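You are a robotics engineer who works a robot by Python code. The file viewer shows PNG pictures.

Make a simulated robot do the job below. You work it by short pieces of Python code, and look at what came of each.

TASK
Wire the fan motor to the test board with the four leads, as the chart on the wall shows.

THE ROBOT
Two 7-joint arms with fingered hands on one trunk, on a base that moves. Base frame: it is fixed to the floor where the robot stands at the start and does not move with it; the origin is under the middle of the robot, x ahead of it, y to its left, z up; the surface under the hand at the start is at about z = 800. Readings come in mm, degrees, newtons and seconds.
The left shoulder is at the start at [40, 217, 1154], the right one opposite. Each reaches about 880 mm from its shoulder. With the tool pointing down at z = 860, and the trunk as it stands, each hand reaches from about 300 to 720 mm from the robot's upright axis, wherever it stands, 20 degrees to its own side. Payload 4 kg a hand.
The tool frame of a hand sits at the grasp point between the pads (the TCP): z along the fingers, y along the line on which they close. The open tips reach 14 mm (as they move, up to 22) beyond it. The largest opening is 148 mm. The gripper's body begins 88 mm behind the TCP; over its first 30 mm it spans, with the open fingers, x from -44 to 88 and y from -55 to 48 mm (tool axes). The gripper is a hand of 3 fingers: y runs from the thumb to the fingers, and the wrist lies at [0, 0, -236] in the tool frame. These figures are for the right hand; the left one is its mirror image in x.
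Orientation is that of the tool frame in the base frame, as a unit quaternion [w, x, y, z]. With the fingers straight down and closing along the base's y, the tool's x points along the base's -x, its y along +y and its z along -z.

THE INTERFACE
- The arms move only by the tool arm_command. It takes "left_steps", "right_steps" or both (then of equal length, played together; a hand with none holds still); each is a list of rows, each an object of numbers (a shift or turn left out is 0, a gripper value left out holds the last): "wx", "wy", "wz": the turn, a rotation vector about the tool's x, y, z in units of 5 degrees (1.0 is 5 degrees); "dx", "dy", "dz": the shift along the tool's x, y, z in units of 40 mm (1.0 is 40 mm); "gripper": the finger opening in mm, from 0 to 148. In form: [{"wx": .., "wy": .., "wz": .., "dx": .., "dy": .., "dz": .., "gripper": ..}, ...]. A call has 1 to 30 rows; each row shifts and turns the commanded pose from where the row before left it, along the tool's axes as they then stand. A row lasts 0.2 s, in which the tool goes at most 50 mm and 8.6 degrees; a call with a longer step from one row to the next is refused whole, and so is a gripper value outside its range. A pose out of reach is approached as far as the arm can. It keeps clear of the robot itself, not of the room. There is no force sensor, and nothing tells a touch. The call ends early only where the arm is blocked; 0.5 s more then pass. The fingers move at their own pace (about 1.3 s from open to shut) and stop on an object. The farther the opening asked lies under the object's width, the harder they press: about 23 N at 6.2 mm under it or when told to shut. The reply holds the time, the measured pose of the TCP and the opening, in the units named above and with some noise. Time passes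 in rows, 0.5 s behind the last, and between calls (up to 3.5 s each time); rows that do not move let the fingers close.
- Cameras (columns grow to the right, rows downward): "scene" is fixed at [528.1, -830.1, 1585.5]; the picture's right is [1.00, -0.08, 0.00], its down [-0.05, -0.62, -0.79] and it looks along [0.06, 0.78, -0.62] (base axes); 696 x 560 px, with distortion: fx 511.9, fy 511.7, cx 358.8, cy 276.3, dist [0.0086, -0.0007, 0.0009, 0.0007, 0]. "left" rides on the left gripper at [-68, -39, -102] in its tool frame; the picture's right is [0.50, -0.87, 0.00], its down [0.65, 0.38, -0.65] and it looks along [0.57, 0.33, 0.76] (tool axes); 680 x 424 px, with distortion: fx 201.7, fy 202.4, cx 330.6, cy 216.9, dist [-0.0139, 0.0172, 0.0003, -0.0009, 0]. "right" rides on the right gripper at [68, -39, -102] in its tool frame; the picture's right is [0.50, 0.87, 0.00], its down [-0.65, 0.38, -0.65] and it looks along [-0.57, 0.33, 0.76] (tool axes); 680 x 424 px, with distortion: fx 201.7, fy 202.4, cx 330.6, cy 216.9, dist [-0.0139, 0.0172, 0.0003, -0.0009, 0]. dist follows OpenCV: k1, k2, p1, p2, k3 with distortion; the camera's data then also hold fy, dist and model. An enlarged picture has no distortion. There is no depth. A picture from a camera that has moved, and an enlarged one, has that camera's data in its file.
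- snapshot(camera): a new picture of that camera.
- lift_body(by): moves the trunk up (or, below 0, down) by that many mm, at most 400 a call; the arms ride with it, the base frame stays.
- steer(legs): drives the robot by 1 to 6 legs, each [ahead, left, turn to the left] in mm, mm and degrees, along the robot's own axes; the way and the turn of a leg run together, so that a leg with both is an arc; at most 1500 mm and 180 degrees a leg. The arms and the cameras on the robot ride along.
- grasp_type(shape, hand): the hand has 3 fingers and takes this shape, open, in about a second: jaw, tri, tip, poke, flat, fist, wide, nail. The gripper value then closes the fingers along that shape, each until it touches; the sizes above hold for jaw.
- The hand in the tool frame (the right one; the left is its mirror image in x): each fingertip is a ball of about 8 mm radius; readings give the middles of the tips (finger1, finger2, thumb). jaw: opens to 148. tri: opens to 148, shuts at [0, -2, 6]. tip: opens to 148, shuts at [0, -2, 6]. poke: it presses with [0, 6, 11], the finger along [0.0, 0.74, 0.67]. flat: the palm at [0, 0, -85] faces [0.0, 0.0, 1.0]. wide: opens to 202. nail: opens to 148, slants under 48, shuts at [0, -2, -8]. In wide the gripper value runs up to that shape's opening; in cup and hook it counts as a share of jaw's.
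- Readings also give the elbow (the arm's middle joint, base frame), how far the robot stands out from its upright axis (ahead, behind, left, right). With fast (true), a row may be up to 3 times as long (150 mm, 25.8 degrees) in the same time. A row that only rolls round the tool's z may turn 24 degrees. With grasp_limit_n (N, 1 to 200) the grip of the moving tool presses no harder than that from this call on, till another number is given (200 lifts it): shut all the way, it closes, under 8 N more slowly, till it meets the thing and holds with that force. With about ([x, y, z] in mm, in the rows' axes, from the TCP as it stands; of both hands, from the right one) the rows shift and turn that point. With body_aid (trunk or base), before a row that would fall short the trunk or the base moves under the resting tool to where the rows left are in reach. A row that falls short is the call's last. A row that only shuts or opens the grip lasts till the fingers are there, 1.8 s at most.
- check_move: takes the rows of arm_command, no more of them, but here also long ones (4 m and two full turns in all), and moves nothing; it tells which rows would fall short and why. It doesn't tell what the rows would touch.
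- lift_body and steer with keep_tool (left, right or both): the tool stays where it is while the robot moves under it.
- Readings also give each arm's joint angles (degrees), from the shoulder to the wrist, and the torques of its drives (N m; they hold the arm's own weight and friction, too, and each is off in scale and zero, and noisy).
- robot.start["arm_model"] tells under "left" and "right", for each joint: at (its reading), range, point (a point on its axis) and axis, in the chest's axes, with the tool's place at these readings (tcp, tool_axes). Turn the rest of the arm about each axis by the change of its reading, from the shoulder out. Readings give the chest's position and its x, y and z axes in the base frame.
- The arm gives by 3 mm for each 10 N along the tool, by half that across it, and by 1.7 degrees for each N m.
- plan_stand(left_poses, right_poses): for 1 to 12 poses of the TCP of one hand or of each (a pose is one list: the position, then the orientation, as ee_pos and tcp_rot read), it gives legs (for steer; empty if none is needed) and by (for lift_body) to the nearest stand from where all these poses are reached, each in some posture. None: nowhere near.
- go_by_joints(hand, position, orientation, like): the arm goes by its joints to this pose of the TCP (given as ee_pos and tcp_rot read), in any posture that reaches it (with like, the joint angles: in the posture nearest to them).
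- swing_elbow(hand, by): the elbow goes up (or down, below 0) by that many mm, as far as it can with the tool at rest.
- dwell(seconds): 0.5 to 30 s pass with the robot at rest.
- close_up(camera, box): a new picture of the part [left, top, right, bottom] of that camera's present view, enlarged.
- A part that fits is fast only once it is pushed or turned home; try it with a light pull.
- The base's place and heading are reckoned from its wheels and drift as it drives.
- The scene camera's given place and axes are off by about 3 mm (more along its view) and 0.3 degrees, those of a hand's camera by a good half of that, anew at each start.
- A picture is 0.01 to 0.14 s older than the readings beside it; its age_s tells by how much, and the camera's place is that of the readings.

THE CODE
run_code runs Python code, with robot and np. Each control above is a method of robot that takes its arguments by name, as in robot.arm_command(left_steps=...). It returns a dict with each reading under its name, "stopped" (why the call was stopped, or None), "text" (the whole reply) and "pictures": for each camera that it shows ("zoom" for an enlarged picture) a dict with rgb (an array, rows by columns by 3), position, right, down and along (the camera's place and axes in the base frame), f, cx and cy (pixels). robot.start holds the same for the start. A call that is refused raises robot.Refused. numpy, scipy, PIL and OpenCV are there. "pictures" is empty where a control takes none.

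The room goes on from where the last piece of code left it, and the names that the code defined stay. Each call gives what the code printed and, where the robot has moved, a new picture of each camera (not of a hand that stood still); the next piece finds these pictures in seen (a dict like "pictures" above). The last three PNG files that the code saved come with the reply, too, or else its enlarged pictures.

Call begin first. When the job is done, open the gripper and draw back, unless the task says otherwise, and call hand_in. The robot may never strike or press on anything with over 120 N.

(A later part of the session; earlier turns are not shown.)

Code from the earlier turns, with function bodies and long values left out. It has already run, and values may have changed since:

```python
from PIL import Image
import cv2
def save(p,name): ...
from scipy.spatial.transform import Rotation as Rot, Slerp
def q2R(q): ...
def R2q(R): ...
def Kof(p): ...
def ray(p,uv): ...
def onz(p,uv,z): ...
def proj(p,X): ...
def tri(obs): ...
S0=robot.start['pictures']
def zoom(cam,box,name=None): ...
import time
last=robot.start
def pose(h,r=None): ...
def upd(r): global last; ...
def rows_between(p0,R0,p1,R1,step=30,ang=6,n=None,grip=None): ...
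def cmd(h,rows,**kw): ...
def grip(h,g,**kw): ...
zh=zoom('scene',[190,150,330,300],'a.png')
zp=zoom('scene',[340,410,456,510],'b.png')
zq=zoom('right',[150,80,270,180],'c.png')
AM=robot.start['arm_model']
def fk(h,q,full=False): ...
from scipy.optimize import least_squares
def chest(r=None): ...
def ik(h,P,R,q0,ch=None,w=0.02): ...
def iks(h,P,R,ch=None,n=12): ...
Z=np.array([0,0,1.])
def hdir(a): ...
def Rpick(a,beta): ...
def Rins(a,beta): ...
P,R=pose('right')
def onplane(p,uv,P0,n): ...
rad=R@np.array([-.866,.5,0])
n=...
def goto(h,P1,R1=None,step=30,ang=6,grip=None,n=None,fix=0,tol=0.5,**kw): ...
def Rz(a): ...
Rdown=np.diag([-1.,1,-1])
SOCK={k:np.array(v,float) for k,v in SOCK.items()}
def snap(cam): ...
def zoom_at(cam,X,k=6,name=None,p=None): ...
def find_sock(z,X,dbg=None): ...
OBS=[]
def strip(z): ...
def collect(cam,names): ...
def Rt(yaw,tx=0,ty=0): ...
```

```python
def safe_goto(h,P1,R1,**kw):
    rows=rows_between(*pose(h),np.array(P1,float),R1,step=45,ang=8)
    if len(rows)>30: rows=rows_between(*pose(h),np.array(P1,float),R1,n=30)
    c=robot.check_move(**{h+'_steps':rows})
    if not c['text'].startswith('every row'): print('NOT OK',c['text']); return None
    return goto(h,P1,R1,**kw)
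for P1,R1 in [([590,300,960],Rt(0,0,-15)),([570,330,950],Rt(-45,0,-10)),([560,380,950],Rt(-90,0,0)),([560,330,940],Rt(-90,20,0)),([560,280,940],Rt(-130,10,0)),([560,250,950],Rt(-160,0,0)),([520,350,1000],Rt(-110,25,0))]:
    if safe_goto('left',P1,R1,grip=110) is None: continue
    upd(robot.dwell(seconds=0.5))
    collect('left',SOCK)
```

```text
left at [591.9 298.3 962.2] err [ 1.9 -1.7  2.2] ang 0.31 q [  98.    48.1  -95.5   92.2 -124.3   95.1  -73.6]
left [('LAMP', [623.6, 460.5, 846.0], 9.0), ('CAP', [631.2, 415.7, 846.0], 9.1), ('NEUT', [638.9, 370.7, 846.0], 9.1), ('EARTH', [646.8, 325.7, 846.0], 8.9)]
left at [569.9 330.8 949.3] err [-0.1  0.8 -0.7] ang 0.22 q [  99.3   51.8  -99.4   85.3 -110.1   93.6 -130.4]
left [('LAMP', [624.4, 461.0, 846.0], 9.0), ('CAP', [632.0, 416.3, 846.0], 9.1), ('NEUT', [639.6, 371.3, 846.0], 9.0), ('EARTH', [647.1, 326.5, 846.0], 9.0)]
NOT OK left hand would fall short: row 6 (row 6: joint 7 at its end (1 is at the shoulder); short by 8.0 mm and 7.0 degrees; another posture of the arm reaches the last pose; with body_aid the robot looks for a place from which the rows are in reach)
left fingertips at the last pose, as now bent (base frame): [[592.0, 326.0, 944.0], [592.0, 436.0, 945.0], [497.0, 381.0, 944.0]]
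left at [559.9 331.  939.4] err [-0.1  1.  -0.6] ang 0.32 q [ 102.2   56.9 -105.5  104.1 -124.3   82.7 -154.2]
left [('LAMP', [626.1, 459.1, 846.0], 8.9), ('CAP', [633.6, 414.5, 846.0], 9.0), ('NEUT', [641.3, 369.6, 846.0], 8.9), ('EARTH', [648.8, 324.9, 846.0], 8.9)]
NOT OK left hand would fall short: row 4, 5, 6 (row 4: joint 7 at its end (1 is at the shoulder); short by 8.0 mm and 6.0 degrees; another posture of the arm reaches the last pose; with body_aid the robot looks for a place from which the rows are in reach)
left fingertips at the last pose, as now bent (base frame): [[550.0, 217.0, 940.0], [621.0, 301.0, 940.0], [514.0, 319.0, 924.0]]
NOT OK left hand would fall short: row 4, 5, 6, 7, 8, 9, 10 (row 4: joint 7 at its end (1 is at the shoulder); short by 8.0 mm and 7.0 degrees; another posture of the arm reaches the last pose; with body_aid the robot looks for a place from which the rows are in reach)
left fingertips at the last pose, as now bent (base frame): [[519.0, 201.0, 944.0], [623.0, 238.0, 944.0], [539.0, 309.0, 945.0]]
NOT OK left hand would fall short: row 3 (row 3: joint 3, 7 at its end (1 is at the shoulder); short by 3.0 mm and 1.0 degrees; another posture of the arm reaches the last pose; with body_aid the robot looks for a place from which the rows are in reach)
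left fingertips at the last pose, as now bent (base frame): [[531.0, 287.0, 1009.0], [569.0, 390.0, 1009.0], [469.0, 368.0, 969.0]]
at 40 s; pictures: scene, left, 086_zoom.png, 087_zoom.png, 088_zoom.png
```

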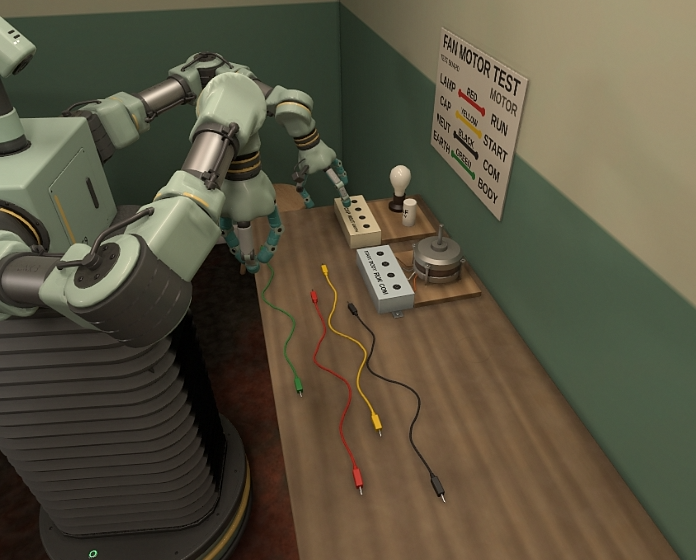

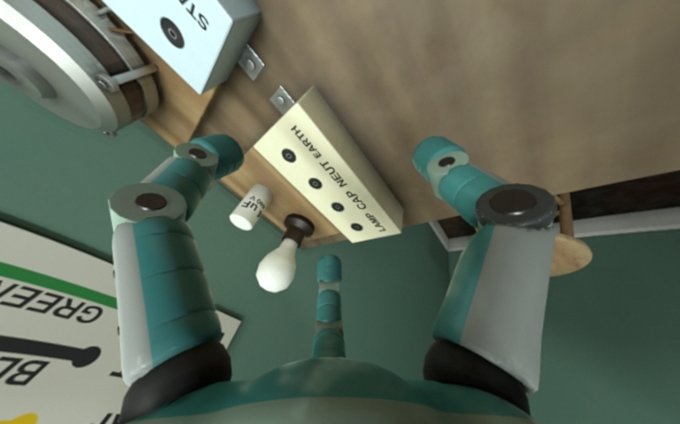

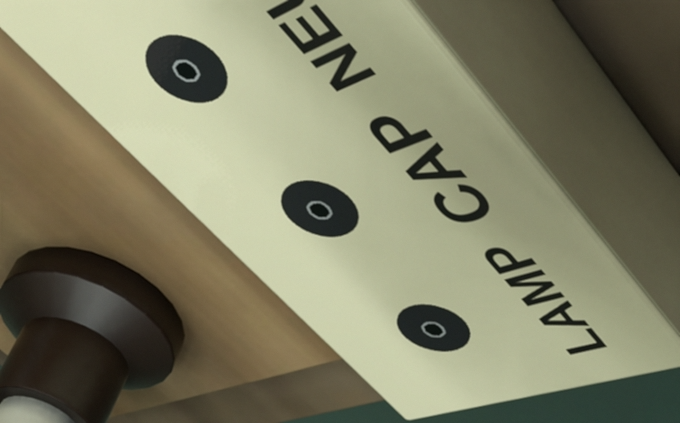

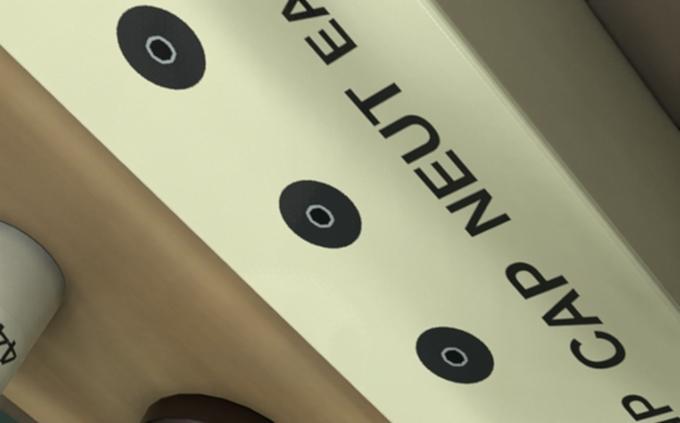

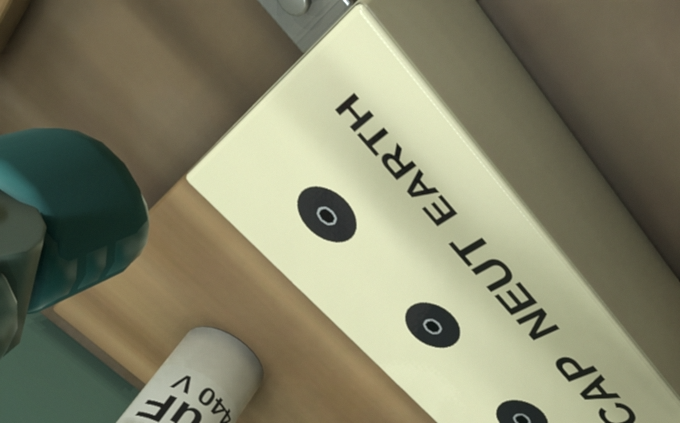

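```python
for P1,R1 in [([570,180,950],Rt(-90,25,0)),([580,120,950],Rt(-60,0,-20)),([600,150,970],Rt(0,0,-15)),([580,250,1000],Rt(30,-20,-15)),([480,400,1050],Rt(0,0,0))]:
    if safe_goto('left',P1,R1,grip=110) is None: continue
    upd(robot.dwell(seconds=0.5))
    collect('left',SOCK)
for P1,R1 in [([540,0,1000],Rt(0,0,0)),([590,60,940],Rt(0,0,-10)),([590,60,950],Rt(45,0,-10)),([590,120,950],Rt(90,0,-15)),([580,100,950],Rt(130,20,0)),([560,50,950],Rt(60,-25,0)),([580,0,930],Rt(-30,0,-10))]:
    if safe_goto('right',P1,R1,grip=110) is None: continue
    upd(robot.dwell(seconds=0.5))
    collect('right',SOCK)
save(snap('right'),'a.png')
```

```text
left at [570.4 180.1 950.1] err [0.4 0.1 0.1] ang 0.23 q [ 101.    39.2 -103.3  109.4 -134.1   87.1 -131.3]
left [('LAMP', [627.0, 460.5, 846.0], 8.7), ('CAP', [634.6, 415.9, 846.0], 8.9), ('NEUT', [642.1, 370.8, 846.0], 8.8), ('EARTH', [649.7, 326.0, 846.0], 8.9), ('START', [669.4, 195.3, 848.0], 8.9)]
left at [579.8 119.2 950.6] err [-0.2 -0.8  0.6] ang 0.22 q [  91.5   35.3  -88.6   91.5 -112.4   85.9 -118.9]
left [('CAP', [633.7, 416.4, 846.0], 8.9), ('NEUT', [641.3, 371.6, 846.0], 8.9), ('EARTH', [648.8, 326.9, 846.0], 8.9), ('START', [669.6, 196.7, 848.0], 8.9), ('BODY', [677.1, 152.5, 848.0], 9.0), ('RUN', [684.6, 108.1, 848.0], 9.0)]
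left at [599.3 150.5 968.7] err [-0.7  0.5 -1.3] ang 0.31 q [  96.9   30.4  -91.2   90.  -128.8  101.9  -61.8]
left []
left at [ 580.6  250.6 1002.2] err [0.6 0.6 2.2] ang 0.14 q [  91.2   51.4  -78.5  101.9 -126.5   95.3  -40.5]
left [('LAMP', [623.3, 460.0, 846.0], 9.0), ('EARTH', [646.3, 325.6, 846.0], 9.0), ('RUN', [682.9, 107.9, 848.0], 8.9)]
left at [ 478.2  397.7 1049.9] err [-1.8 -2.3 -0.1] ang 0.32 q [ 114.3   60.6  -99.4   93.3 -121.7  125.6 -101.2]
left []
right at [ 537.9   -1.8 1000.8] err [-2.1 -1.8  0.8] ang 0.16 q [  96.9    9.2  -84.    76.3 -127.2  122.1  115.7]
right [('EARTH', [643.9, 312.8, 846.0], 8.5), ('START', [663.7, 186.5, 848.0], 8.5), ('BODY', [671.1, 143.7, 848.0], 8.5), ('RUN', [678.5, 100.7, 848.0], 8.6), ('COM', [685.8, 57.7, 848.0], 8.6)]
right at [591.5  63.3 939.1] err [ 1.5  3.3 -0.9] ang 0.15 q [  90.6   -0.9  -85.4   65.1 -135.9  109.4  120.4]
right [('START', [662.7, 188.8, 848.0], 8.5), ('BODY', [669.9, 146.2, 848.0], 8.6), ('RUN', [677.2, 103.5, 848.0], 8.6), ('COM', [684.4, 60.7, 848.0], 8.6)]
right at [590.4  57.8 950.2] err [ 0.4 -2.2  0.2] ang 0.16 q [  92.4    3.2  -86.6   66.8 -124.2  102.1   77. ]
right [('LAMP', [622.5, 440.0, 846.0], 8.2), ('CAP', [630.0, 397.7, 846.0], 8.4), ('NEUT', [637.3, 354.8, 846.0], 8.3), ('EARTH', [637.3, 354.9, 846.0], 8.4), ('START', [665.0, 186.0, 848.0], 8.5), ('BODY', [672.4, 143.5, 848.0], 8.6), ('RUN', [679.8, 100.7, 848.0], 8.6)]
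right at [589.4 120.5 951.5] err [-0.6  0.5  1.5] ang 0.43 q [  92.1   -4.9  -86.3   50.6 -111.8   97.1   25.7]
right [('LAMP', [624.5, 443.5, 846.0], 8.4), ('CAP', [631.7, 400.8, 846.0], 8.5), ('NEUT', [639.0, 357.7, 846.0], 8.5), ('EARTH', [646.3, 314.8, 846.0], 8.6), ('BODY', [674.3, 145.8, 848.0], 8.7), ('RUN', [681.5, 103.0, 848.0], 8.7)]
NOT OK right hand would fall short: row 3, 4, 5, 6, 7 (row 3: joint 2 at its end (1 is at the shoulder); short by 2.0 mm and 5.0 degrees; no clear posture reaches the last pose from here; it does with the base 200.0 mm ahead and 0.0 to the left; it does with the tool turned by [19.0, -23.0, 0.0] degrees about the base axes; with body_aid the robot looks for a place from which the rows are in reach)
right fingertips at the last pose, as now bent (base frame): [[591.0, 36.0, 956.0], [522.0, 119.0, 955.0], [624.0, 135.0, 923.0]]
right at [561.7  50.2 950.9] err [1.7 0.2 0.9] ang 0.24 q [ 100.9   -2.8 -102.1   80.7 -135.4  108.4   79.1]
right [('EARTH', [645.5, 316.3, 846.0], 8.6), ('START', [665.5, 188.8, 848.0], 8.6), ('BODY', [672.9, 145.7, 848.0], 8.7), ('RUN', [680.2, 102.3, 848.0], 8.7), ('COM', [687.6, 59.0, 848.0], 8.7)]
right at [582.3  -1.2 928.4] err [ 2.3 -1.2 -1.6] ang 0.64 q [  88.9    6.2  -84.7   73.8 -142.3  117.9  146.4]
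right [('RUN', [676.9, 101.7, 848.0], 8.5), ('COM', [684.0, 59.1, 848.0], 8.5)]
at 71 s; pictures: scene, right, left, a.png
```

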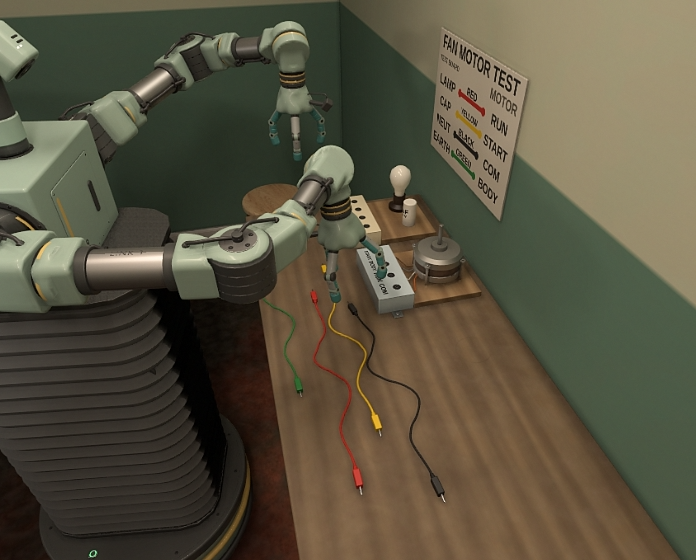

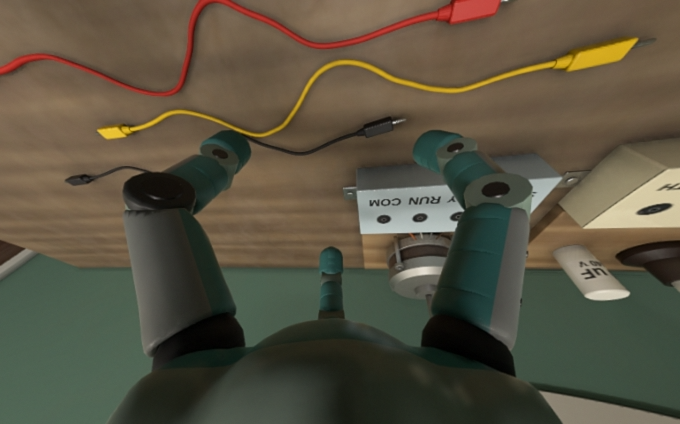

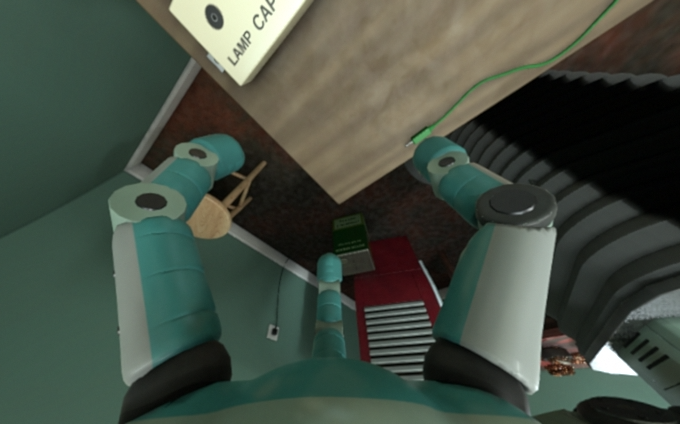

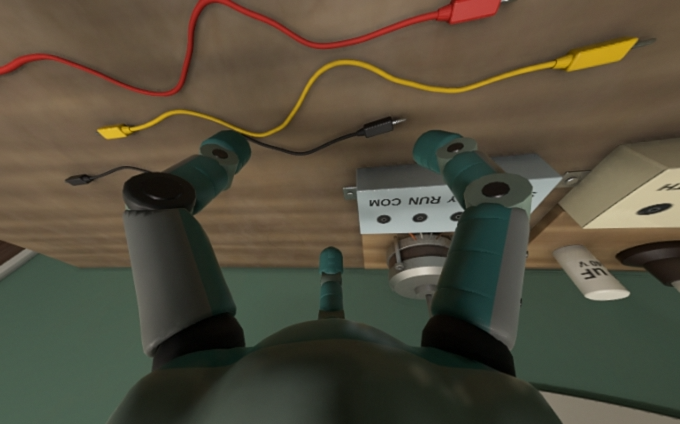

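```python
OBS=[o for i,o in enumerate(OBS) if not(o[0]=='right' and o[2]=='EARTH' and abs(onz(o[1],o[3],846)[1]-354.9)<1)]
ROWS={'B':['LAMP','CAP','NEUT','EARTH'],'M':['START','BODY','RUN','COM']}
def corr(p,m):
    Rc=np.stack([p['right'],p['down'],p['along']],1)
    q=dict(p);q['position']=np.array(p['position'])+Rc@m[:3]
    R2=Rc@Rot.from_rotvec(np.radians(m[3:6])).as_matrix()
    q['right'],q['down'],q['along']=R2.T;return q
def socks(x):
    out={}
    for j,(b,ns) in enumerate(ROWS.items()):
        c=np.array([x[2*j],x[2*j+1],x[4+j]]);
        for i,n in enumerate(ns): out[n]=c+hdir(x[6]+90)*x[7]*(1.5-i)
    return out
FIT={}
for cam in ['left','right']:
    ob=[o for o in OBS if o[0]==cam]
    def f(x):
        S=socks(x);res=[]
        for _,z,n,uv in ob:
            o,v=ray(corr(z,x[8:14]),uv);d=S[n]-o;res+=list(d-v*(d@v))
        return np.r_[res,x[8:11]/1.0*.8,x[11:14]/0.15*.8,(x[4]-x[5])*1]
    s=least_squares(f,np.r_[634,392,675,125,845,845,9.8,45,np.zeros(6)])
    print(cam,s.x.round(2).tolist(),'rms',np.sqrt(np.mean(s.fun[:-7]**2)*3));FIT[cam]=s.x
    for k,v in socks(s.x).items(): print('  ',k,v)
ob=[o for o in OBS if o[0]=='scene']
for zz in (838,842,846):
    print(zz,[onz(z,uv,zz).round(1).tolist() for _,z,n,uv in ob], np.linalg.norm(onz(ob[0][1],ob[0][3],zz)-onz(ob[3][1],ob[3][3],zz))/3, np.linalg.norm(onz(ob[4][1],ob[4][3],zz)-onz(ob[7][1],ob[7][3],zz))/3)
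```

```text
left [635.29, 390.98, 680.3, 129.13, 846.9, 847.15, 9.81, 45.1, 0.01, -1.04, -0.22, -0.03, 0.21, -0.03] rms 0.5418450581790168
   LAMP [623.8 457.6 846.9]
   CAP [631.5 413.2 846.9]
   NEUT [639.1 368.8 846.9]
   EARTH [646.8 324.3 846.9]
   START [668.8 195.8 847.1]
   BODY [676.5 151.4 847.1]
   RUN [684.1 106.9 847.1]
   COM [691.8  62.5 847.1]
right [634.53, 385.23, 678.76, 127.41, 843.47, 843.49, 9.77, 44.58, 0.3, 0.25, 0.09, -0.12, 0.06, -0.01] rms 0.6965445139808624
   LAMP [623.2 451.1 843.5]
   CAP [630.7 407.2 843.5]
   NEUT [638.3 363.3 843.5]
   EARTH [645.9 319.3 843.5]
   START [667.4 193.3 843.5]
   BODY [675.  149.4 843.5]
   RUN [682.5 105.4 843.5]
   COM [690.1  61.5 843.5]
838 [[618.0, 464.8, 838.0], [625.7, 420.3, 838.0], [633.4, 375.8, 838.0], [641.4, 331.5, 838.0], [663.8, 202.6, 838.0], [671.5, 158.1, 838.0], [679.5, 113.6, 838.0], [687.3, 69.0, 838.0]] 45.13014092636964 45.19865056091171
842 [[617.5, 457.9, 842.0], [625.2, 413.6, 842.0], [632.9, 369.3, 842.0], [640.7, 325.2, 842.0], [663.0, 197.1, 842.0], [670.7, 152.8, 842.0], [678.7, 108.5, 842.0], [686.4, 64.2, 842.0]] 44.88864184448942 44.956784872291415
846 [[617.0, 451.0, 846.0], [624.7, 406.9, 846.0], [632.3, 362.9, 846.0], [640.1, 319.0, 846.0], [662.3, 191.5, 846.0], [670.0, 147.5, 846.0], [677.8, 103.5, 846.0], [685.6, 59.4, 846.0]] 44.64714276260921 44.71491918367118
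at 71 s; pictures: none, as the robot has not moved
```

```python
def chest_at(bx,by,bh,dz):
    return np.array([bx,by,1154+dz])+Rz(bh)@np.array([4.7,0,0]),Rz(bh)
def margin(h,q):
    rg=np.array(AM[h]['range']);return np.minimum(q-rg[:,0],rg[:,1]-q)
def fk_fast_setup():
    global FKM
    FKM={h:(np.array(AM[h]['axis'])/np.linalg.norm(AM[h]['axis'],axis=1)[:,None],np.array(AM[h]['point']),np.array(AM[h]['at']),np.array(AM[h]['tcp']),np.array(AM[h]['tool_axes']).T) for h in AM}
fk_fast_setup()
def fkj(h,q):
    A,Pn,at,tcp,TA=FKM[h];R=np.eye(3);t=np.zeros(3);pts=np.zeros((7,3));ax=np.zeros((7,3))
    for i in range(7):
        a=A[i];p=Pn[i];pts[i]=R@p+t;ax[i]=R@a
        Ri=cv2.Rodrigues(a*np.radians(q[i]-at[i]))[0]
        t=R@(p-Ri@p)+t;R=R@Ri
    P=R@tcp+t
    J=np.r_[np.cross(ax,P-pts).T,ax.T*200]*np.pi/180
    return P,R@TA,pts,J
def ik2(h,P,R,q0,ch,it=60,center=0.05):
    c,C=ch;Pc=C.T@(P-c);Rc=C.T@R
    rg=np.array(AM[h]['range']);lo=rg[:,0]+2;hi=rg[:,1]-2;q=np.clip(np.array(q0,float),lo,hi)
    for k in range(it):
        p,r,pts,J=fkj(h,q)
        e=np.r_[Pc-p,cv2.Rodrigues(Rc@r.T)[0].ravel()*200]
        Ji=J.T@np.linalg.inv(J@J.T+0.02*np.eye(6))
        g=np.exp(-(q-lo)/12)-np.exp(-(hi-q)/12)
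        dq=Ji@e+((np.eye(7)-Ji@J)@g*100*center if k<it-8 else 0)
        m=np.abs(dq).max()
        q=np.clip(q+dq*min(1,15/(m+1e-9)),lo,hi)
    return q,np.linalg.norm(e),pts@C.T+c
def best_ik(h,P,R,ch,seeds=None):
    out=[]
    if seeds is None:
        seeds=[[90,20,-90,70,s5,s6,s7] for s5,s6 in [(-130,110),(-40,-60),(130,130),(-130,60)] for s7 in (-90,90)]
    for s in seeds:
        q,e,pts=ik2(h,np.array(P,float),R,s,ch,it=40)
        if e<2: out.append((margin(h,q).min(),q,pts))
    out.sort(key=lambda a:-a[0]);return out
t0=time.time()
for nm,h,P,R in [('L pick k1','left',[582,25,820],Rpick(105,38)),('L pick y1','left',[524,185,820],Rpick(100,38)),('R pick k1','right',[582,25,820],Rpick(105,38)),('R pick g1','right',[365,280,820],Rpick(100,38)),
   ('L ins NEUT -60','left',[638,365,870],Rins(-60,35)),('R ins NEUT -60','right',[638,365,870],Rins(-60,35)),('R ins NEUT 0','right',[638,365,870],Rins(0,35))]:
    print(nm)
    for dz in (-100,0,100):
        s=''
        for by in (-300,-150,0,150,300,450,600):
            o=best_ik(h,P,R,chest_at(40-by*0.175,by,10,dz));s+='%5s'%('%d'%o[0][0] if o else '-')
        print('  dz',dz,s)
print(time.time()-t0)
```

```text
L pick k1
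  dz -100    18    7    -    -    -    -    -
  dz 0    23    5    -    -    -    -    -
  dz 100    25    -    -    -    -    -    -
L pick y1
  dz -100    17   18   13    -    -    -    -
  dz 0    21   21   12    -    -    -    -
  dz 100    26   28    9    -    -    -    -
R pick k1
  dz -100    21   44   60   64   25    -    -
  dz 0    18   41   58   54    9    -    -
  dz 100     3   35   51   38    -    -    -
R pick g1
  dz -100     -    7   29   18   16   27   48
  dz 0     -    7   26   26   24   35   40
  dz 100     -    4   30   40   38   49   30
L ins NEUT -60
  dz -100     -    -   57   50   35    9    -
  dz 0     -    -   53   51   34    5    -
  dz 100     -    -   41   47   29    -    -
R ins NEUT -60
  dz -100     -    -    -    -    6   28   27
  dz 0     -    -    -    -    2   27   26
  dz 100     -    -    -    -    -   27   29
R ins NEUT 0
  dz -100     -    -    -   11   30   31   51
  dz 0     -    -    -   10   24   47   53
  dz 100     -    -    -    6   26   47   62
33.75404644012451
at 71 s; pictures: none, as the robot has not moved
```

```python
r=goto('right',[560,-150,1000],Rt(0),grip=30)
H=np.array([0,8.1,6.])
Rp=Rpick(-80,45)
r=safe_goto('right',np.array([603,-262,880])-Rp@H,Rp)
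print(last['text'])
pA=snap('right');zA=zoom_at('right',[605,-275,806],4,'a.png')
```

```text
right at [ 558.9 -149.5 1002.5] err [-1.1  0.5  2.5] ang 0.56 q [  98.6   27.7  -87.    83.  -125.   120.8  105. ]
right at [ 601.3 -264.7  887.9] err [-2.  -1.2 -2.1] ang 0.23 q [  96.5   15.8 -120.6   75.7 -147.6  121.    98.5]
time_s: 74.7
left_ee_pos: [479.1, 396.3, 1049.9]
left_tcp_rot: [0.001, 0.001, 1.0, 0.002]
left_opening: 108.7
left_shape: jaw
left_fingertips: [[-54.7, 31.9, 6.3], [54.7, 31.5, 7.0], [0.1, -63.2, 5.3]]
left_joint angles: [114.6, 60.5, -99.6, 93.7, -122.0, 125.9, -101.0]
left_joint torques: [15.02, -5.22, 6.94, -0.24, 0.0, 0.15, -0.14]
left_elbow: [228.9, 520.4, 1231.2]
right_ee_pos: [601.3, -264.7, 887.9]
right_tcp_rot: [0.032, -0.081, 0.921, -0.38]
right_opening: 28.2
right_shape: jaw
right_fingertips: [[19.1, 10.4, 5.5], [-19.5, 10.9, 5.8], [0.0, -22.4, 6.2]]
right_joint angles: [96.5, 15.8, -120.6, 75.7, -147.6, 121.0, 98.5]
right_joint torques: [21.49, -0.21, 5.44, -1.84, -0.33, -0.08, 0.16]
right_elbow: [394.4, -292.7, 1171.3]
right joints allow a turn about the tool's z of: [80.0, -280.0]
trunk travel left (down, up): [-325.0, 181.0]
robot x, y, heading: [3.1, 2.8, 0.3]
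stands out: [653.0, 276.0, 591.0, 370.0]
chest position: [5.1, 1.9, 1148.7]
chest axes: [[1.0, 0.0, -0.0048], [0.0, 1.0, -0.0013], [0.0048, 0.0013, 1.0]]
at 75 s; pictures: scene, right, a.png
```

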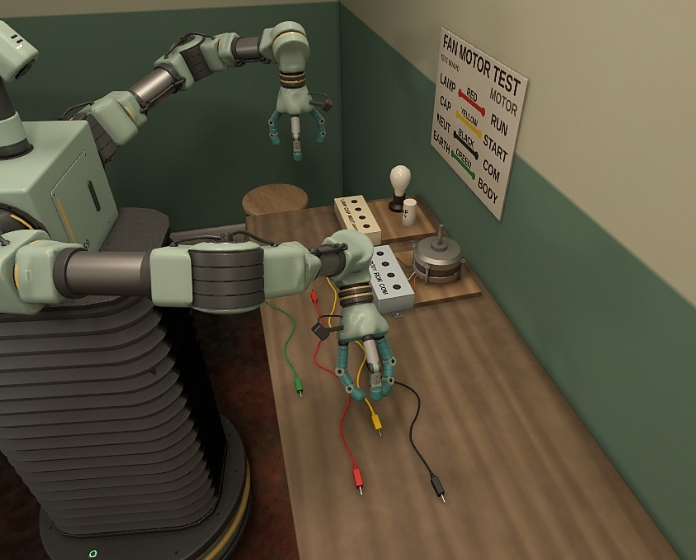

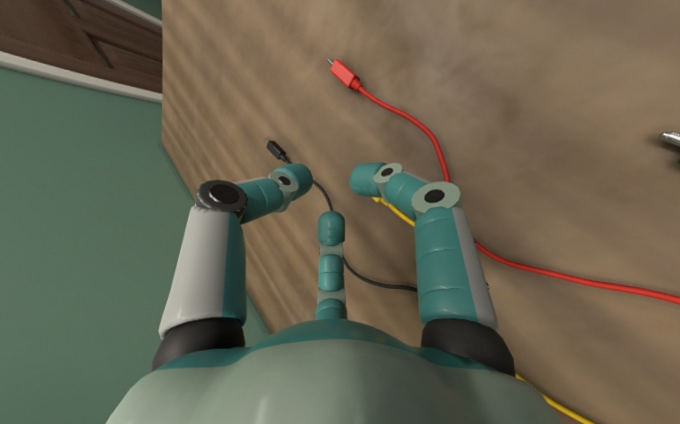

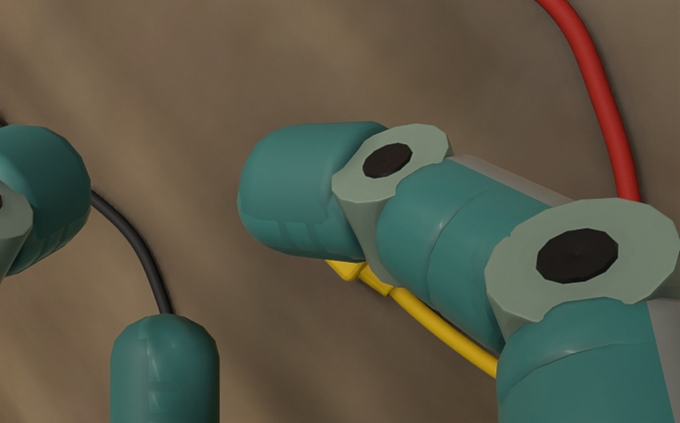

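```python
r=goto('right',np.array([640,-215,870])-Rp@H,Rp)
zA=zoom_at('right',[605,-278,806],5,'a.png')
r=goto('right',np.array([570,-235,845])-Rp@H,Rp)
zB=zoom_at('right',[605,-278,806],5,'b.png')
zS=zoom_at('scene',[600,-270,820],6,'c.png')
```

```text
right at [ 638.8 -214.4  879.7] err [-1.5  2.1 -0.3] ang 0.27 q [  92.5    5.1 -119.9   56.4 -145.4  118.7   91.9]
right at [ 570.2 -238.3  856. ] err [-0.1 -1.8  1. ] ang 0.44 q [  93.8   14.2 -121.2   81.5 -149.   122.8  106.1]
at 78 s; pictures: scene, right, a.png, b.png, c.png
```

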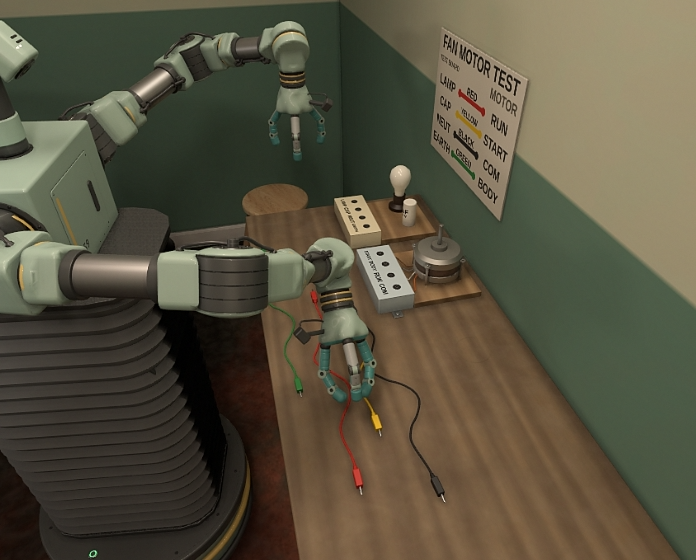

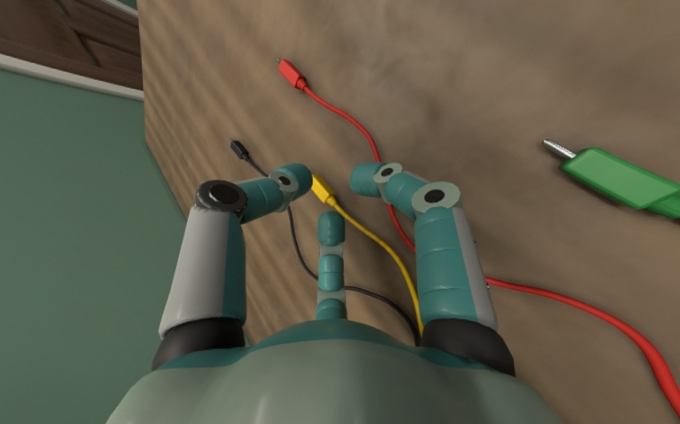

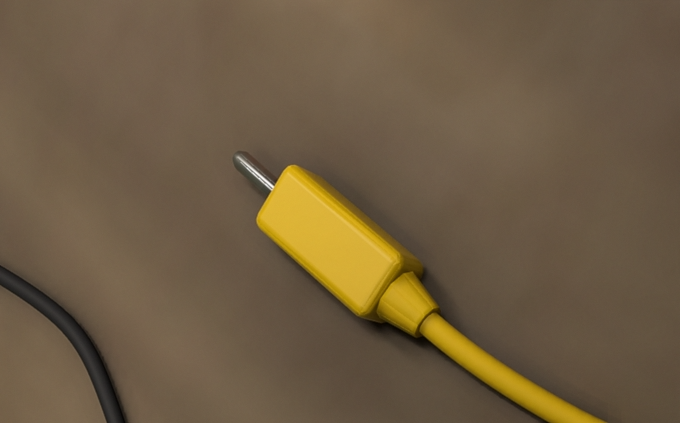

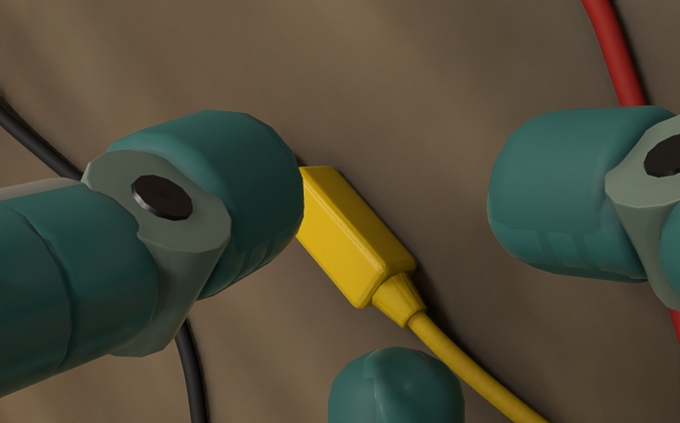

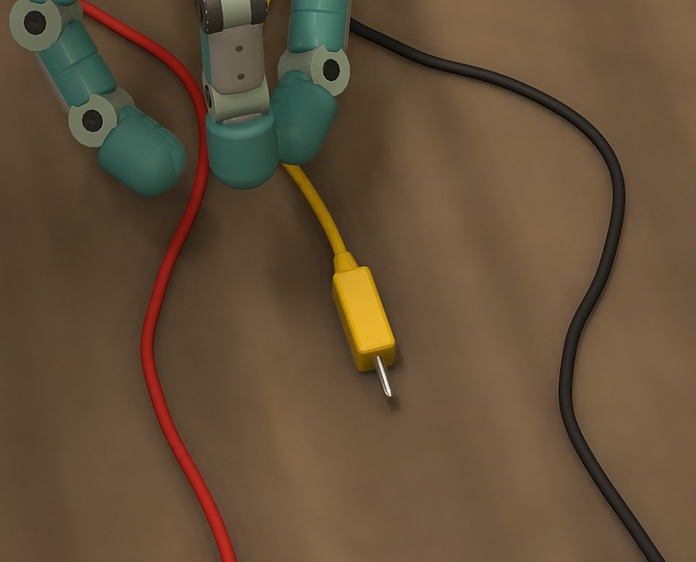

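```python
def hsv(z): return cv2.cvtColor(cv2.GaussianBlur(z['rgb'],(0,0),0.8),cv2.COLOR_RGB2HSV).astype(int)
def cmask(z,col):
    h,s,v=hsv(z).transpose(2,0,1)
    if col=='yellow': m=(h>=17)&(h<=34)&(s>175)&(v>55)
    if col=='red': m=((h<=6)|(h>=172))&(s>140)&(v>45)
    if col=='green': m=(h>=48)&(h<=76)&(s>95)&(v>30)
    if col=='black': m=(s<75)&(v<90)
    return cv2.morphologyEx(m.astype(np.uint8),cv2.MORPH_OPEN,np.ones((3,3),np.uint8))
def fmask(z):
    h,s,v=hsv(z).transpose(2,0,1)
    return cv2.dilate(cv2.morphologyEx(((h>=78)&(h<=100)&(s>60)).astype(np.uint8),cv2.MORPH_OPEN,np.ones((3,3),np.uint8)),np.ones((13,13),np.uint8))
DIM=np.array([30,12,12,1.5,8,4.2,2.8])  # L,W,H,round,cone len,r0,r1 ; plug frame: x to pin, z top, origin body centre
def sdf(X,D):
    q=np.abs(X)-(np.array(D[:3])/2-D[3])
    b=np.linalg.norm(np.maximum(q,0),axis=-1)+np.minimum(q.max(-1),0)-D[3]
    s=-X[...,0]-D[0]/2;rr=np.hypot(X[...,1],X[...,2])
    c=np.maximum(rr-(D[5]+(D[6]-D[5])*np.clip(s/D[4],0,1)),np.maximum(-s-2,s-D[4]))
    return np.minimum(b,c)
def rays(z,uv):
    uv=np.asarray(uv,float);x=(uv[:,0]-z['cx'])/z['f'];y=(uv[:,1]-z['cy'])/z.get('fy',z['f'])
    v=x[:,None]*z['right']+y[:,None]*z['down']+z['along'];return v/np.linalg.norm(v,axis=1)[:,None]
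TS=np.linspace(-30,30,121)
def raymin(o,V,C,R,D):
    o2=R.T@(o-C);V2=V@R;t0=-(V2@o2)
    X=o2+V2[:,None,:]*(t0[:,None]+TS)[...,None];d=sdf(X,D);i=d.argmin(1)
    return d[np.arange(len(i)),i],X[np.arange(len(i)),i]
def edge_pts(z,col):
    m=cmask(z,col);fm=fmask(z)
    cs,_=cv2.findContours(m,cv2.RETR_EXTERNAL,cv2.CHAIN_APPROX_NONE)
    cs=[c[:,0] for c in cs if cv2.contourArea(c)>80]
    if not cs: return np.zeros((0,2))
    p=np.concatenate(cs);Hh,W=m.shape
    p=p[(fm[p[:,1],p[:,0]]==0)&(p[:,0]>1)&(p[:,1]>1)&(p[:,0]<W-2)&(p[:,1]<Hh-2)]
    return p[::3].astype(float)
def draw(z,C,R,D=None,name=None,extra=[]):
    D=DIM if D is None else D
    im=z['rgb'].copy();cs=np.array([[a,b,c] for a in(-1,1) for b in(-1,1) for c in(-1,1)])*D[:3]/2
    uv=proj(z,C+cs@R.T)
    def ln(a,b,col): cv2.line(im,tuple((a*16).astype(int).tolist()),tuple((b*16).astype(int).tolist()),col,1,cv2.LINE_AA,4)
    for i in range(8):
        for j in range(i):
            if bin(i^j).count('1')==1: ln(uv[i],uv[j],(0,255,255))
    a=proj(z,[C+R[:,0]*(D[0]/2+PIN),C-R[:,0]*(D[0]/2+D[4])]);ln(a[0],a[1],(255,0,255))
    for X in extra:
        u=proj(z,X);ln(u-[6,0],u+[6,0],(0,255,0));ln(u-[0,6],u+[0,6],(0,255,0))
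    if name: Image.fromarray(im).save(name)
    return im
PIN=14
def fit_flat(views,col,C0,a0,zfix=None,dims=False,gate=(8,4,2)):
    E=[(np.array(z['position']),rays(z,edge_pts(z,col))) for z in views]
    x=np.r_[C0,a0,DIM].astype(float)
    idx=[0,1,3]+([] if zfix is not None else [2])+(list(range(4,11)) if dims else [])
    if zfix is not None: x[2]=zfix
    for g in gate:
        sel=[]
        for o,V in E:
            d,X=raymin(o,V,x[:3],Rz(x[3]),x[4:]);sel.append(V[(np.abs(d)<g)&(X[:,0]>-x[4]/2-x[8]+1.5)])
        def f(y):
            xx=x.copy();xx[idx]=y
            return np.concatenate([raymin(o,V,xx[:3],Rz(xx[3]),xx[4:])[0] for (o,_),V in zip(E,sel)]+[(xx[4:]-DIM)*0.3])
        s=least_squares(f,x[idx],loss='soft_l1',f_scale=0.3,diff_step=None,x_scale=1);x[idx]=s.x
    print('fit',x.round(2).tolist(),'n',[len(v) for v in sel],'rms %.2f'%np.sqrt(np.mean(s.fun**2)))
    return x
x=fit_flat([zA,zB],'yellow',[606,-272,806],-80,dims=True)
draw(zA,x[:3],Rz(x[3]),x[4:],'a.png');draw(zB,x[:3],Rz(x[3]),x[4:],'b.png')
print(onz(zA,(236,154),x[2]), (onz(zA,(236,154),x[2])-x[:3])@hdir(x[3]))
xs=fit_flat([zS],'yellow',[606,-272,806],-80,zfix=806,dims=True);draw(zS,xs[:3],Rz(xs[3]),xs[4:],'c.png');print((onz(zS,(389,396),806)-xs[:3])@hdir(xs[3]))
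```

```text
fit [608.79, -275.48, 804.01, -79.98, 28.51, 11.55, 10.92, 1.29, 8.04, 4.3, 3.08] n [126, 94] rms 0.17
[ 613.4 -303.2  804. ] 28.111022096699084
fit [604.52, -272.77, 806.0, -79.39, 28.46, 11.36, 10.82, -0.33, 8.03, 4.63, 3.04] n [88] rms 0.38
28.609929682456336
at 78 s; pictures: a.png, b.png, c.png
```

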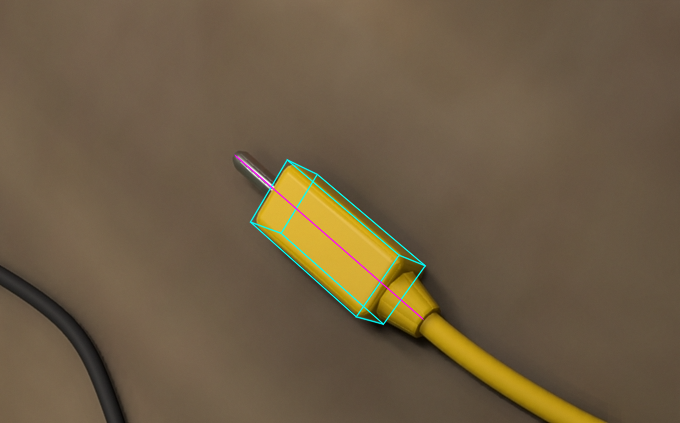

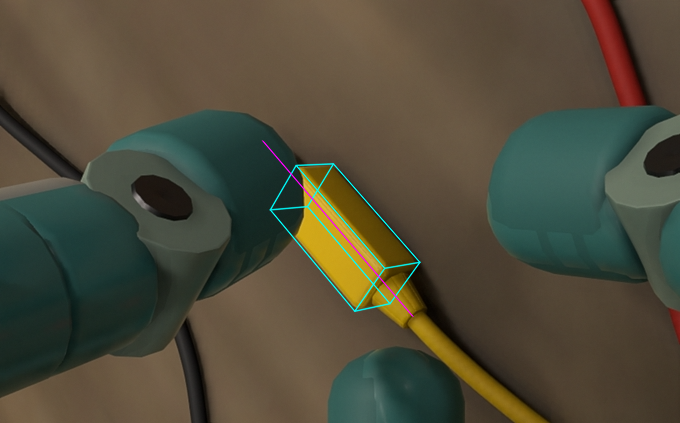

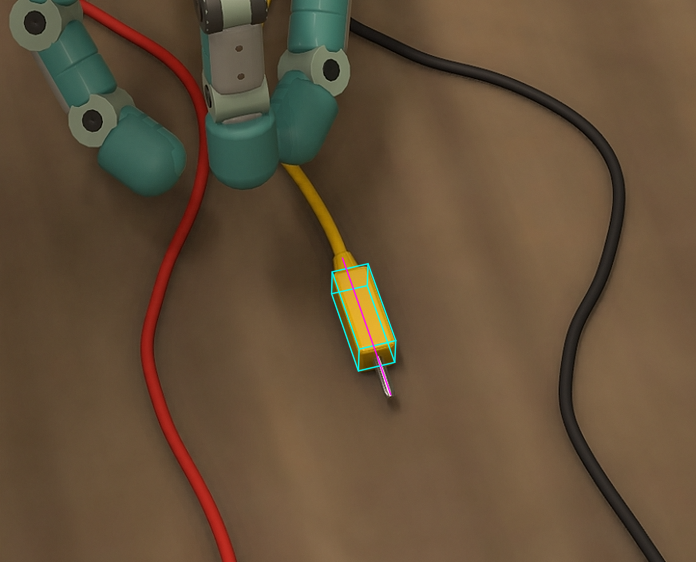

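```python
DIM=np.array([28.5,11.4,11.1,1.2,8,4.3,3.05]);PIN=14.3
C=x[:3].copy();a=x[3];beta=42
Rp=Rpick(a,beta)
def Htool(g): return np.array([0,(8+g/2)/2,6.])
G=C-hdir(a)*8.0; G[2]=C[2]-5.55+8
r=goto('right',G+Z*25-Rp@Htool(23),Rp,grip=23)
r=goto('right',G+Z*8-Rp@Htool(23),Rp,fix=1,step=10)
print(last['right_fingertips'])
def tips(h):
    P,R=pose(h);return P+np.array(last[h+'_fingertips'])@R.T
zA=zoom_at('right',C,5);x2=fit_flat([zA],'yellow',C,a,zfix=C[2]);draw(zA,x2[:3],Rz(x2[3]),name='a.png',extra=list(tips('right')))
zS=zoom_at('scene',[600,-270,820],6,'c.png')
print(tips('right'))
```

```text
right at [ 606.8 -269.4  841.7] err [-1.   0.2 -1. ] ang 0.50 q [  90.8   13.3 -122.6   69.5 -149.4  117.7  100.7]
right at [ 606.3 -270.   825.2] err [-1.5 -0.4 -0.5] ang 0.33 q [  88.7   12.9 -122.7   68.4 -150.4  116.3  102.1]
[[15.7, 9.6, 5.8], [-15.5, 9.9, 6.1], [0.1, -20.1, 6.1]]
fit [608.75, -275.38, 804.01, -80.57, 28.5, 11.4, 11.1, 1.2, 8.0, 4.3, 3.05] n [153] rms 0.46
[[ 590.5 -270.7  814.1]
 [ 621.2 -265.2  813.8]
 [ 609.4 -287.7  836.1]]
at 80 s; pictures: scene, right, a.png, c.png
```

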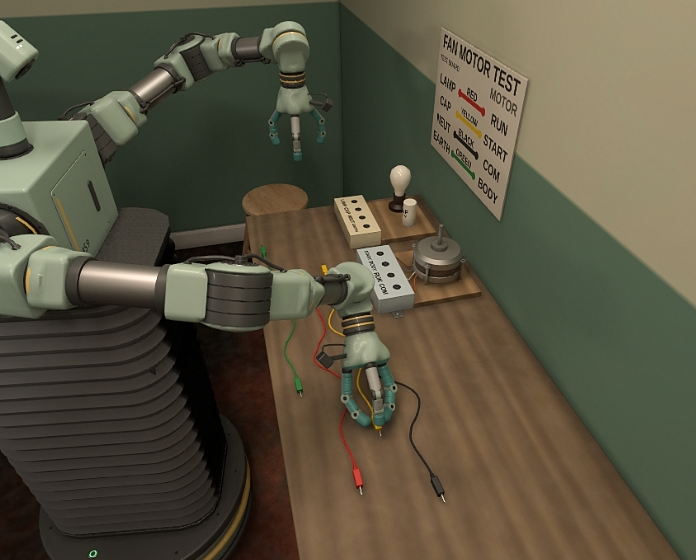

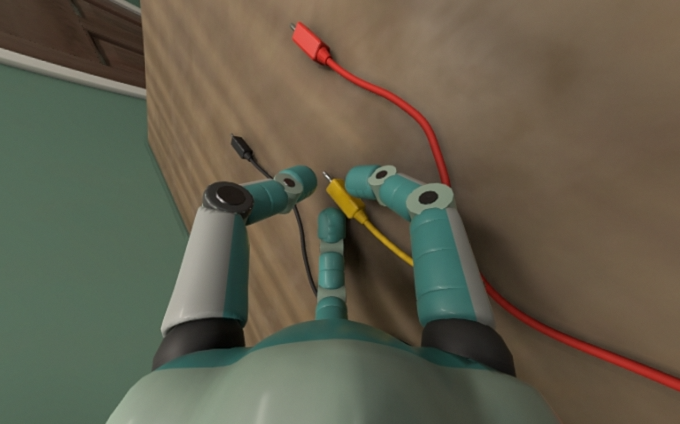

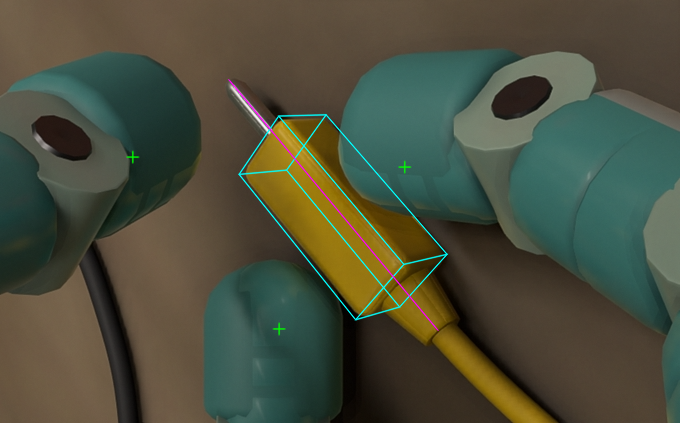

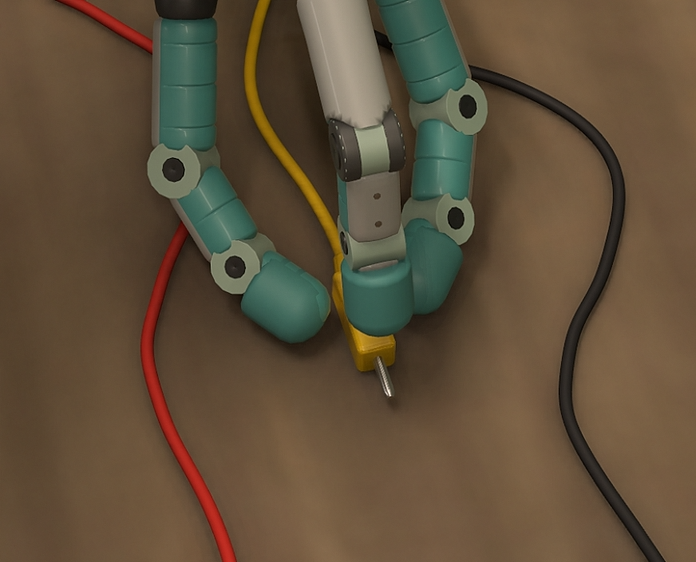

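```python
def rel(h,d,n=1,w=None,grip=None,**kw):
    P,R=pose(h);R1=R if w is None else Rot.from_rotvec(np.radians(w)).as_matrix()@R
    return cmd(h,rows_between(P,R,P+np.array(d,float),R1,n=n,grip=grip),**kw)
def st(h):
    print(np.array(last[h+'_ee_pos']),'open',last[h+'_opening'],'tips',np.array(last[h+'_fingertips']).ravel(),'tq',last[h+'_joint torques'])
rel('right',[1.8,0.3,0]);st('right')
for i in range(5):
    rel('right',[0,0,-1.5]);st('right')
print(tips('right'))
zA=zoom_at('right',C,5);draw(zA,x2[:3],Rz(x2[3]),name='a.png',extra=list(tips('right')))
zS=zoom_at('scene',[600,-270,820],6,'c.png')
```

```text
[ 610.1 -269.1  823.1] open 21.7 tips [ 15.7   9.6   5.8 -15.5   9.9   6.1   0.1 -20.1   6.1] tq [22.83, -0.32, 4.43, -1.94, -0.31, 0.13, 0.12]
[ 608.6 -269.   823.4] open 21.7 tips [ 15.7   9.6   5.8 -15.5   9.9   6.1   0.1 -20.1   6.1] tq [21.85, -0.52, 4.47, -1.77, -0.4, 0.11, 0.2]
[ 608.1 -270.2  822.8] open 21.7 tips [ 15.7   9.6   5.8 -15.5   9.9   6.1   0.1 -20.1   6.1] tq [21.75, -1.47, 4.57, -2.28, -0.26, 0.02, 0.07]
[ 609.9 -269.2  819.6] open 21.7 tips [ 15.7   9.6   5.8 -15.5   9.9   6.1   0.1 -20.1   6.1] tq [21.82, -1.38, 4.67, -1.82, -0.3, -0.06, 0.07]
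[ 610.7 -268.4  818.3] open 21.7 tips [ 17.1   9.    6.  -16.5   9.7   6.1   0.1 -20.1   6.1] tq [20.7, -1.5, 4.59, -2.07, -0.11, -0.01, 0.07]
[ 609.4 -268.   817.8] open 23.1 tips [ 17.    7.6   5.6 -15.5   7.7   4.6   0.1 -20.1   6.1] tq [20.07, 0.16, 3.81, -1.1, 0.06, -0.07, 0.08]
[[ 592.6 -270.1  808.3]
 [ 624.4 -263.5  809.1]
 [ 612.5 -285.7  828.7]]
at 83 s; pictures: scene, right, a.png, c.png
```

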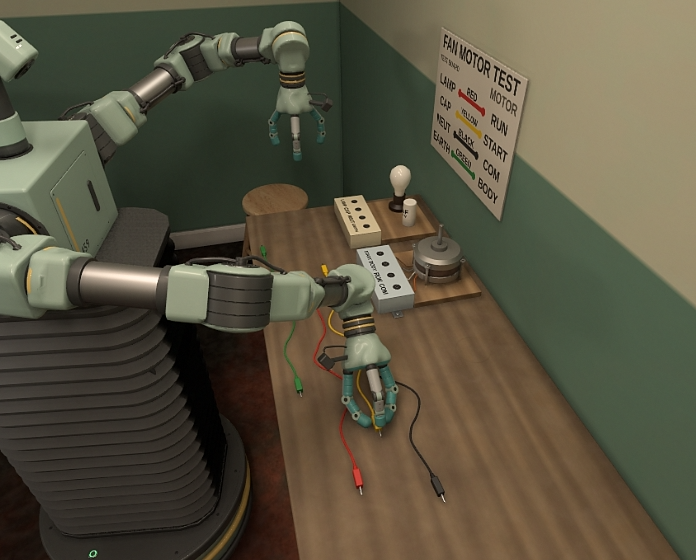

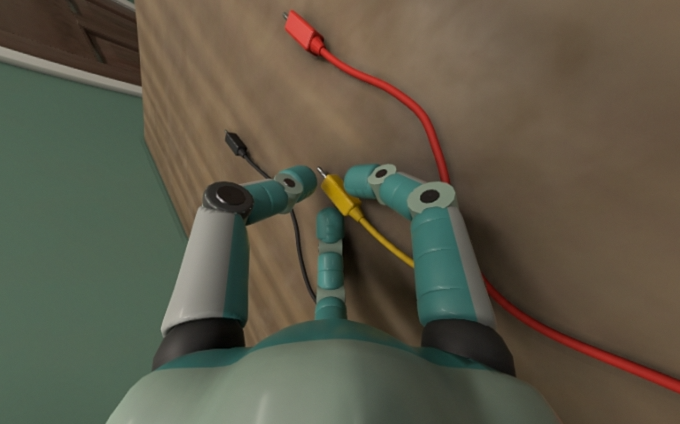

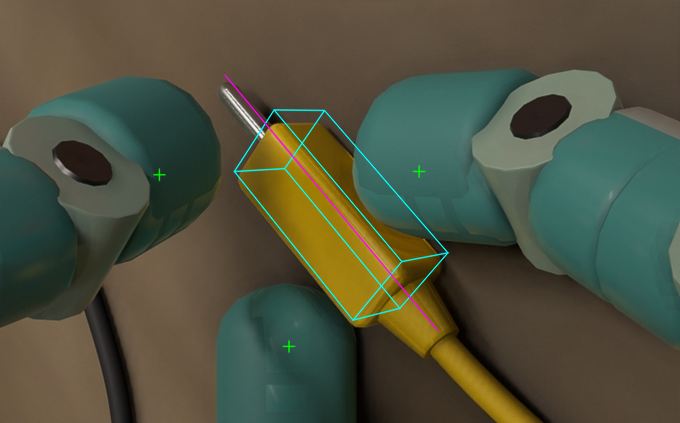

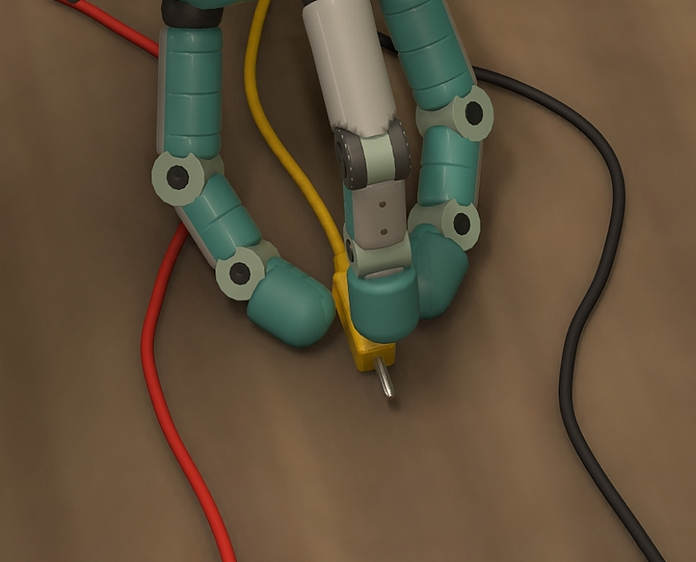

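```python
rel('right',[0,0,-0.5]);st('right')
r=grip('right',0,grasp_limit_n=20);st('right')
upd(robot.dwell(seconds=0.5));st('right')
zA=zoom_at('right',C,5);draw(zA,x2[:3],Rz(x2[3]),name='a.png',extra=list(tips('right')))
zS=zoom_at('scene',[600,-270,820],6,'c.png')
```

```text
[ 608.5 -268.9  819.3] open 21.7 tips [ 16.4   9.7   5.7 -17.1   9.4   6.3   0.1 -20.1   6.1] tq [18.84, -0.3, 4.15, -1.4, 0.12, -0.3, 0.15]
[ 609.  -270.3  816.1] open 5.8 tips [  9.8   4.5   4.4 -11.8   5.    4.8   0.5  -4.9   4.2] tq [21.45, -1.14, 4.51, -1.63, -0.05, 0.0, 0.09]
[ 609.2 -270.3  816.3] open 5.5 tips [  9.8   3.    5.2 -12.    4.4   4.7   0.6  -3.9   3.6] tq [21.35, -1.43, 5.04, -1.03, -0.05, -0.03, 0.16]
at 86 s; pictures: scene, right, a.png, c.png
```

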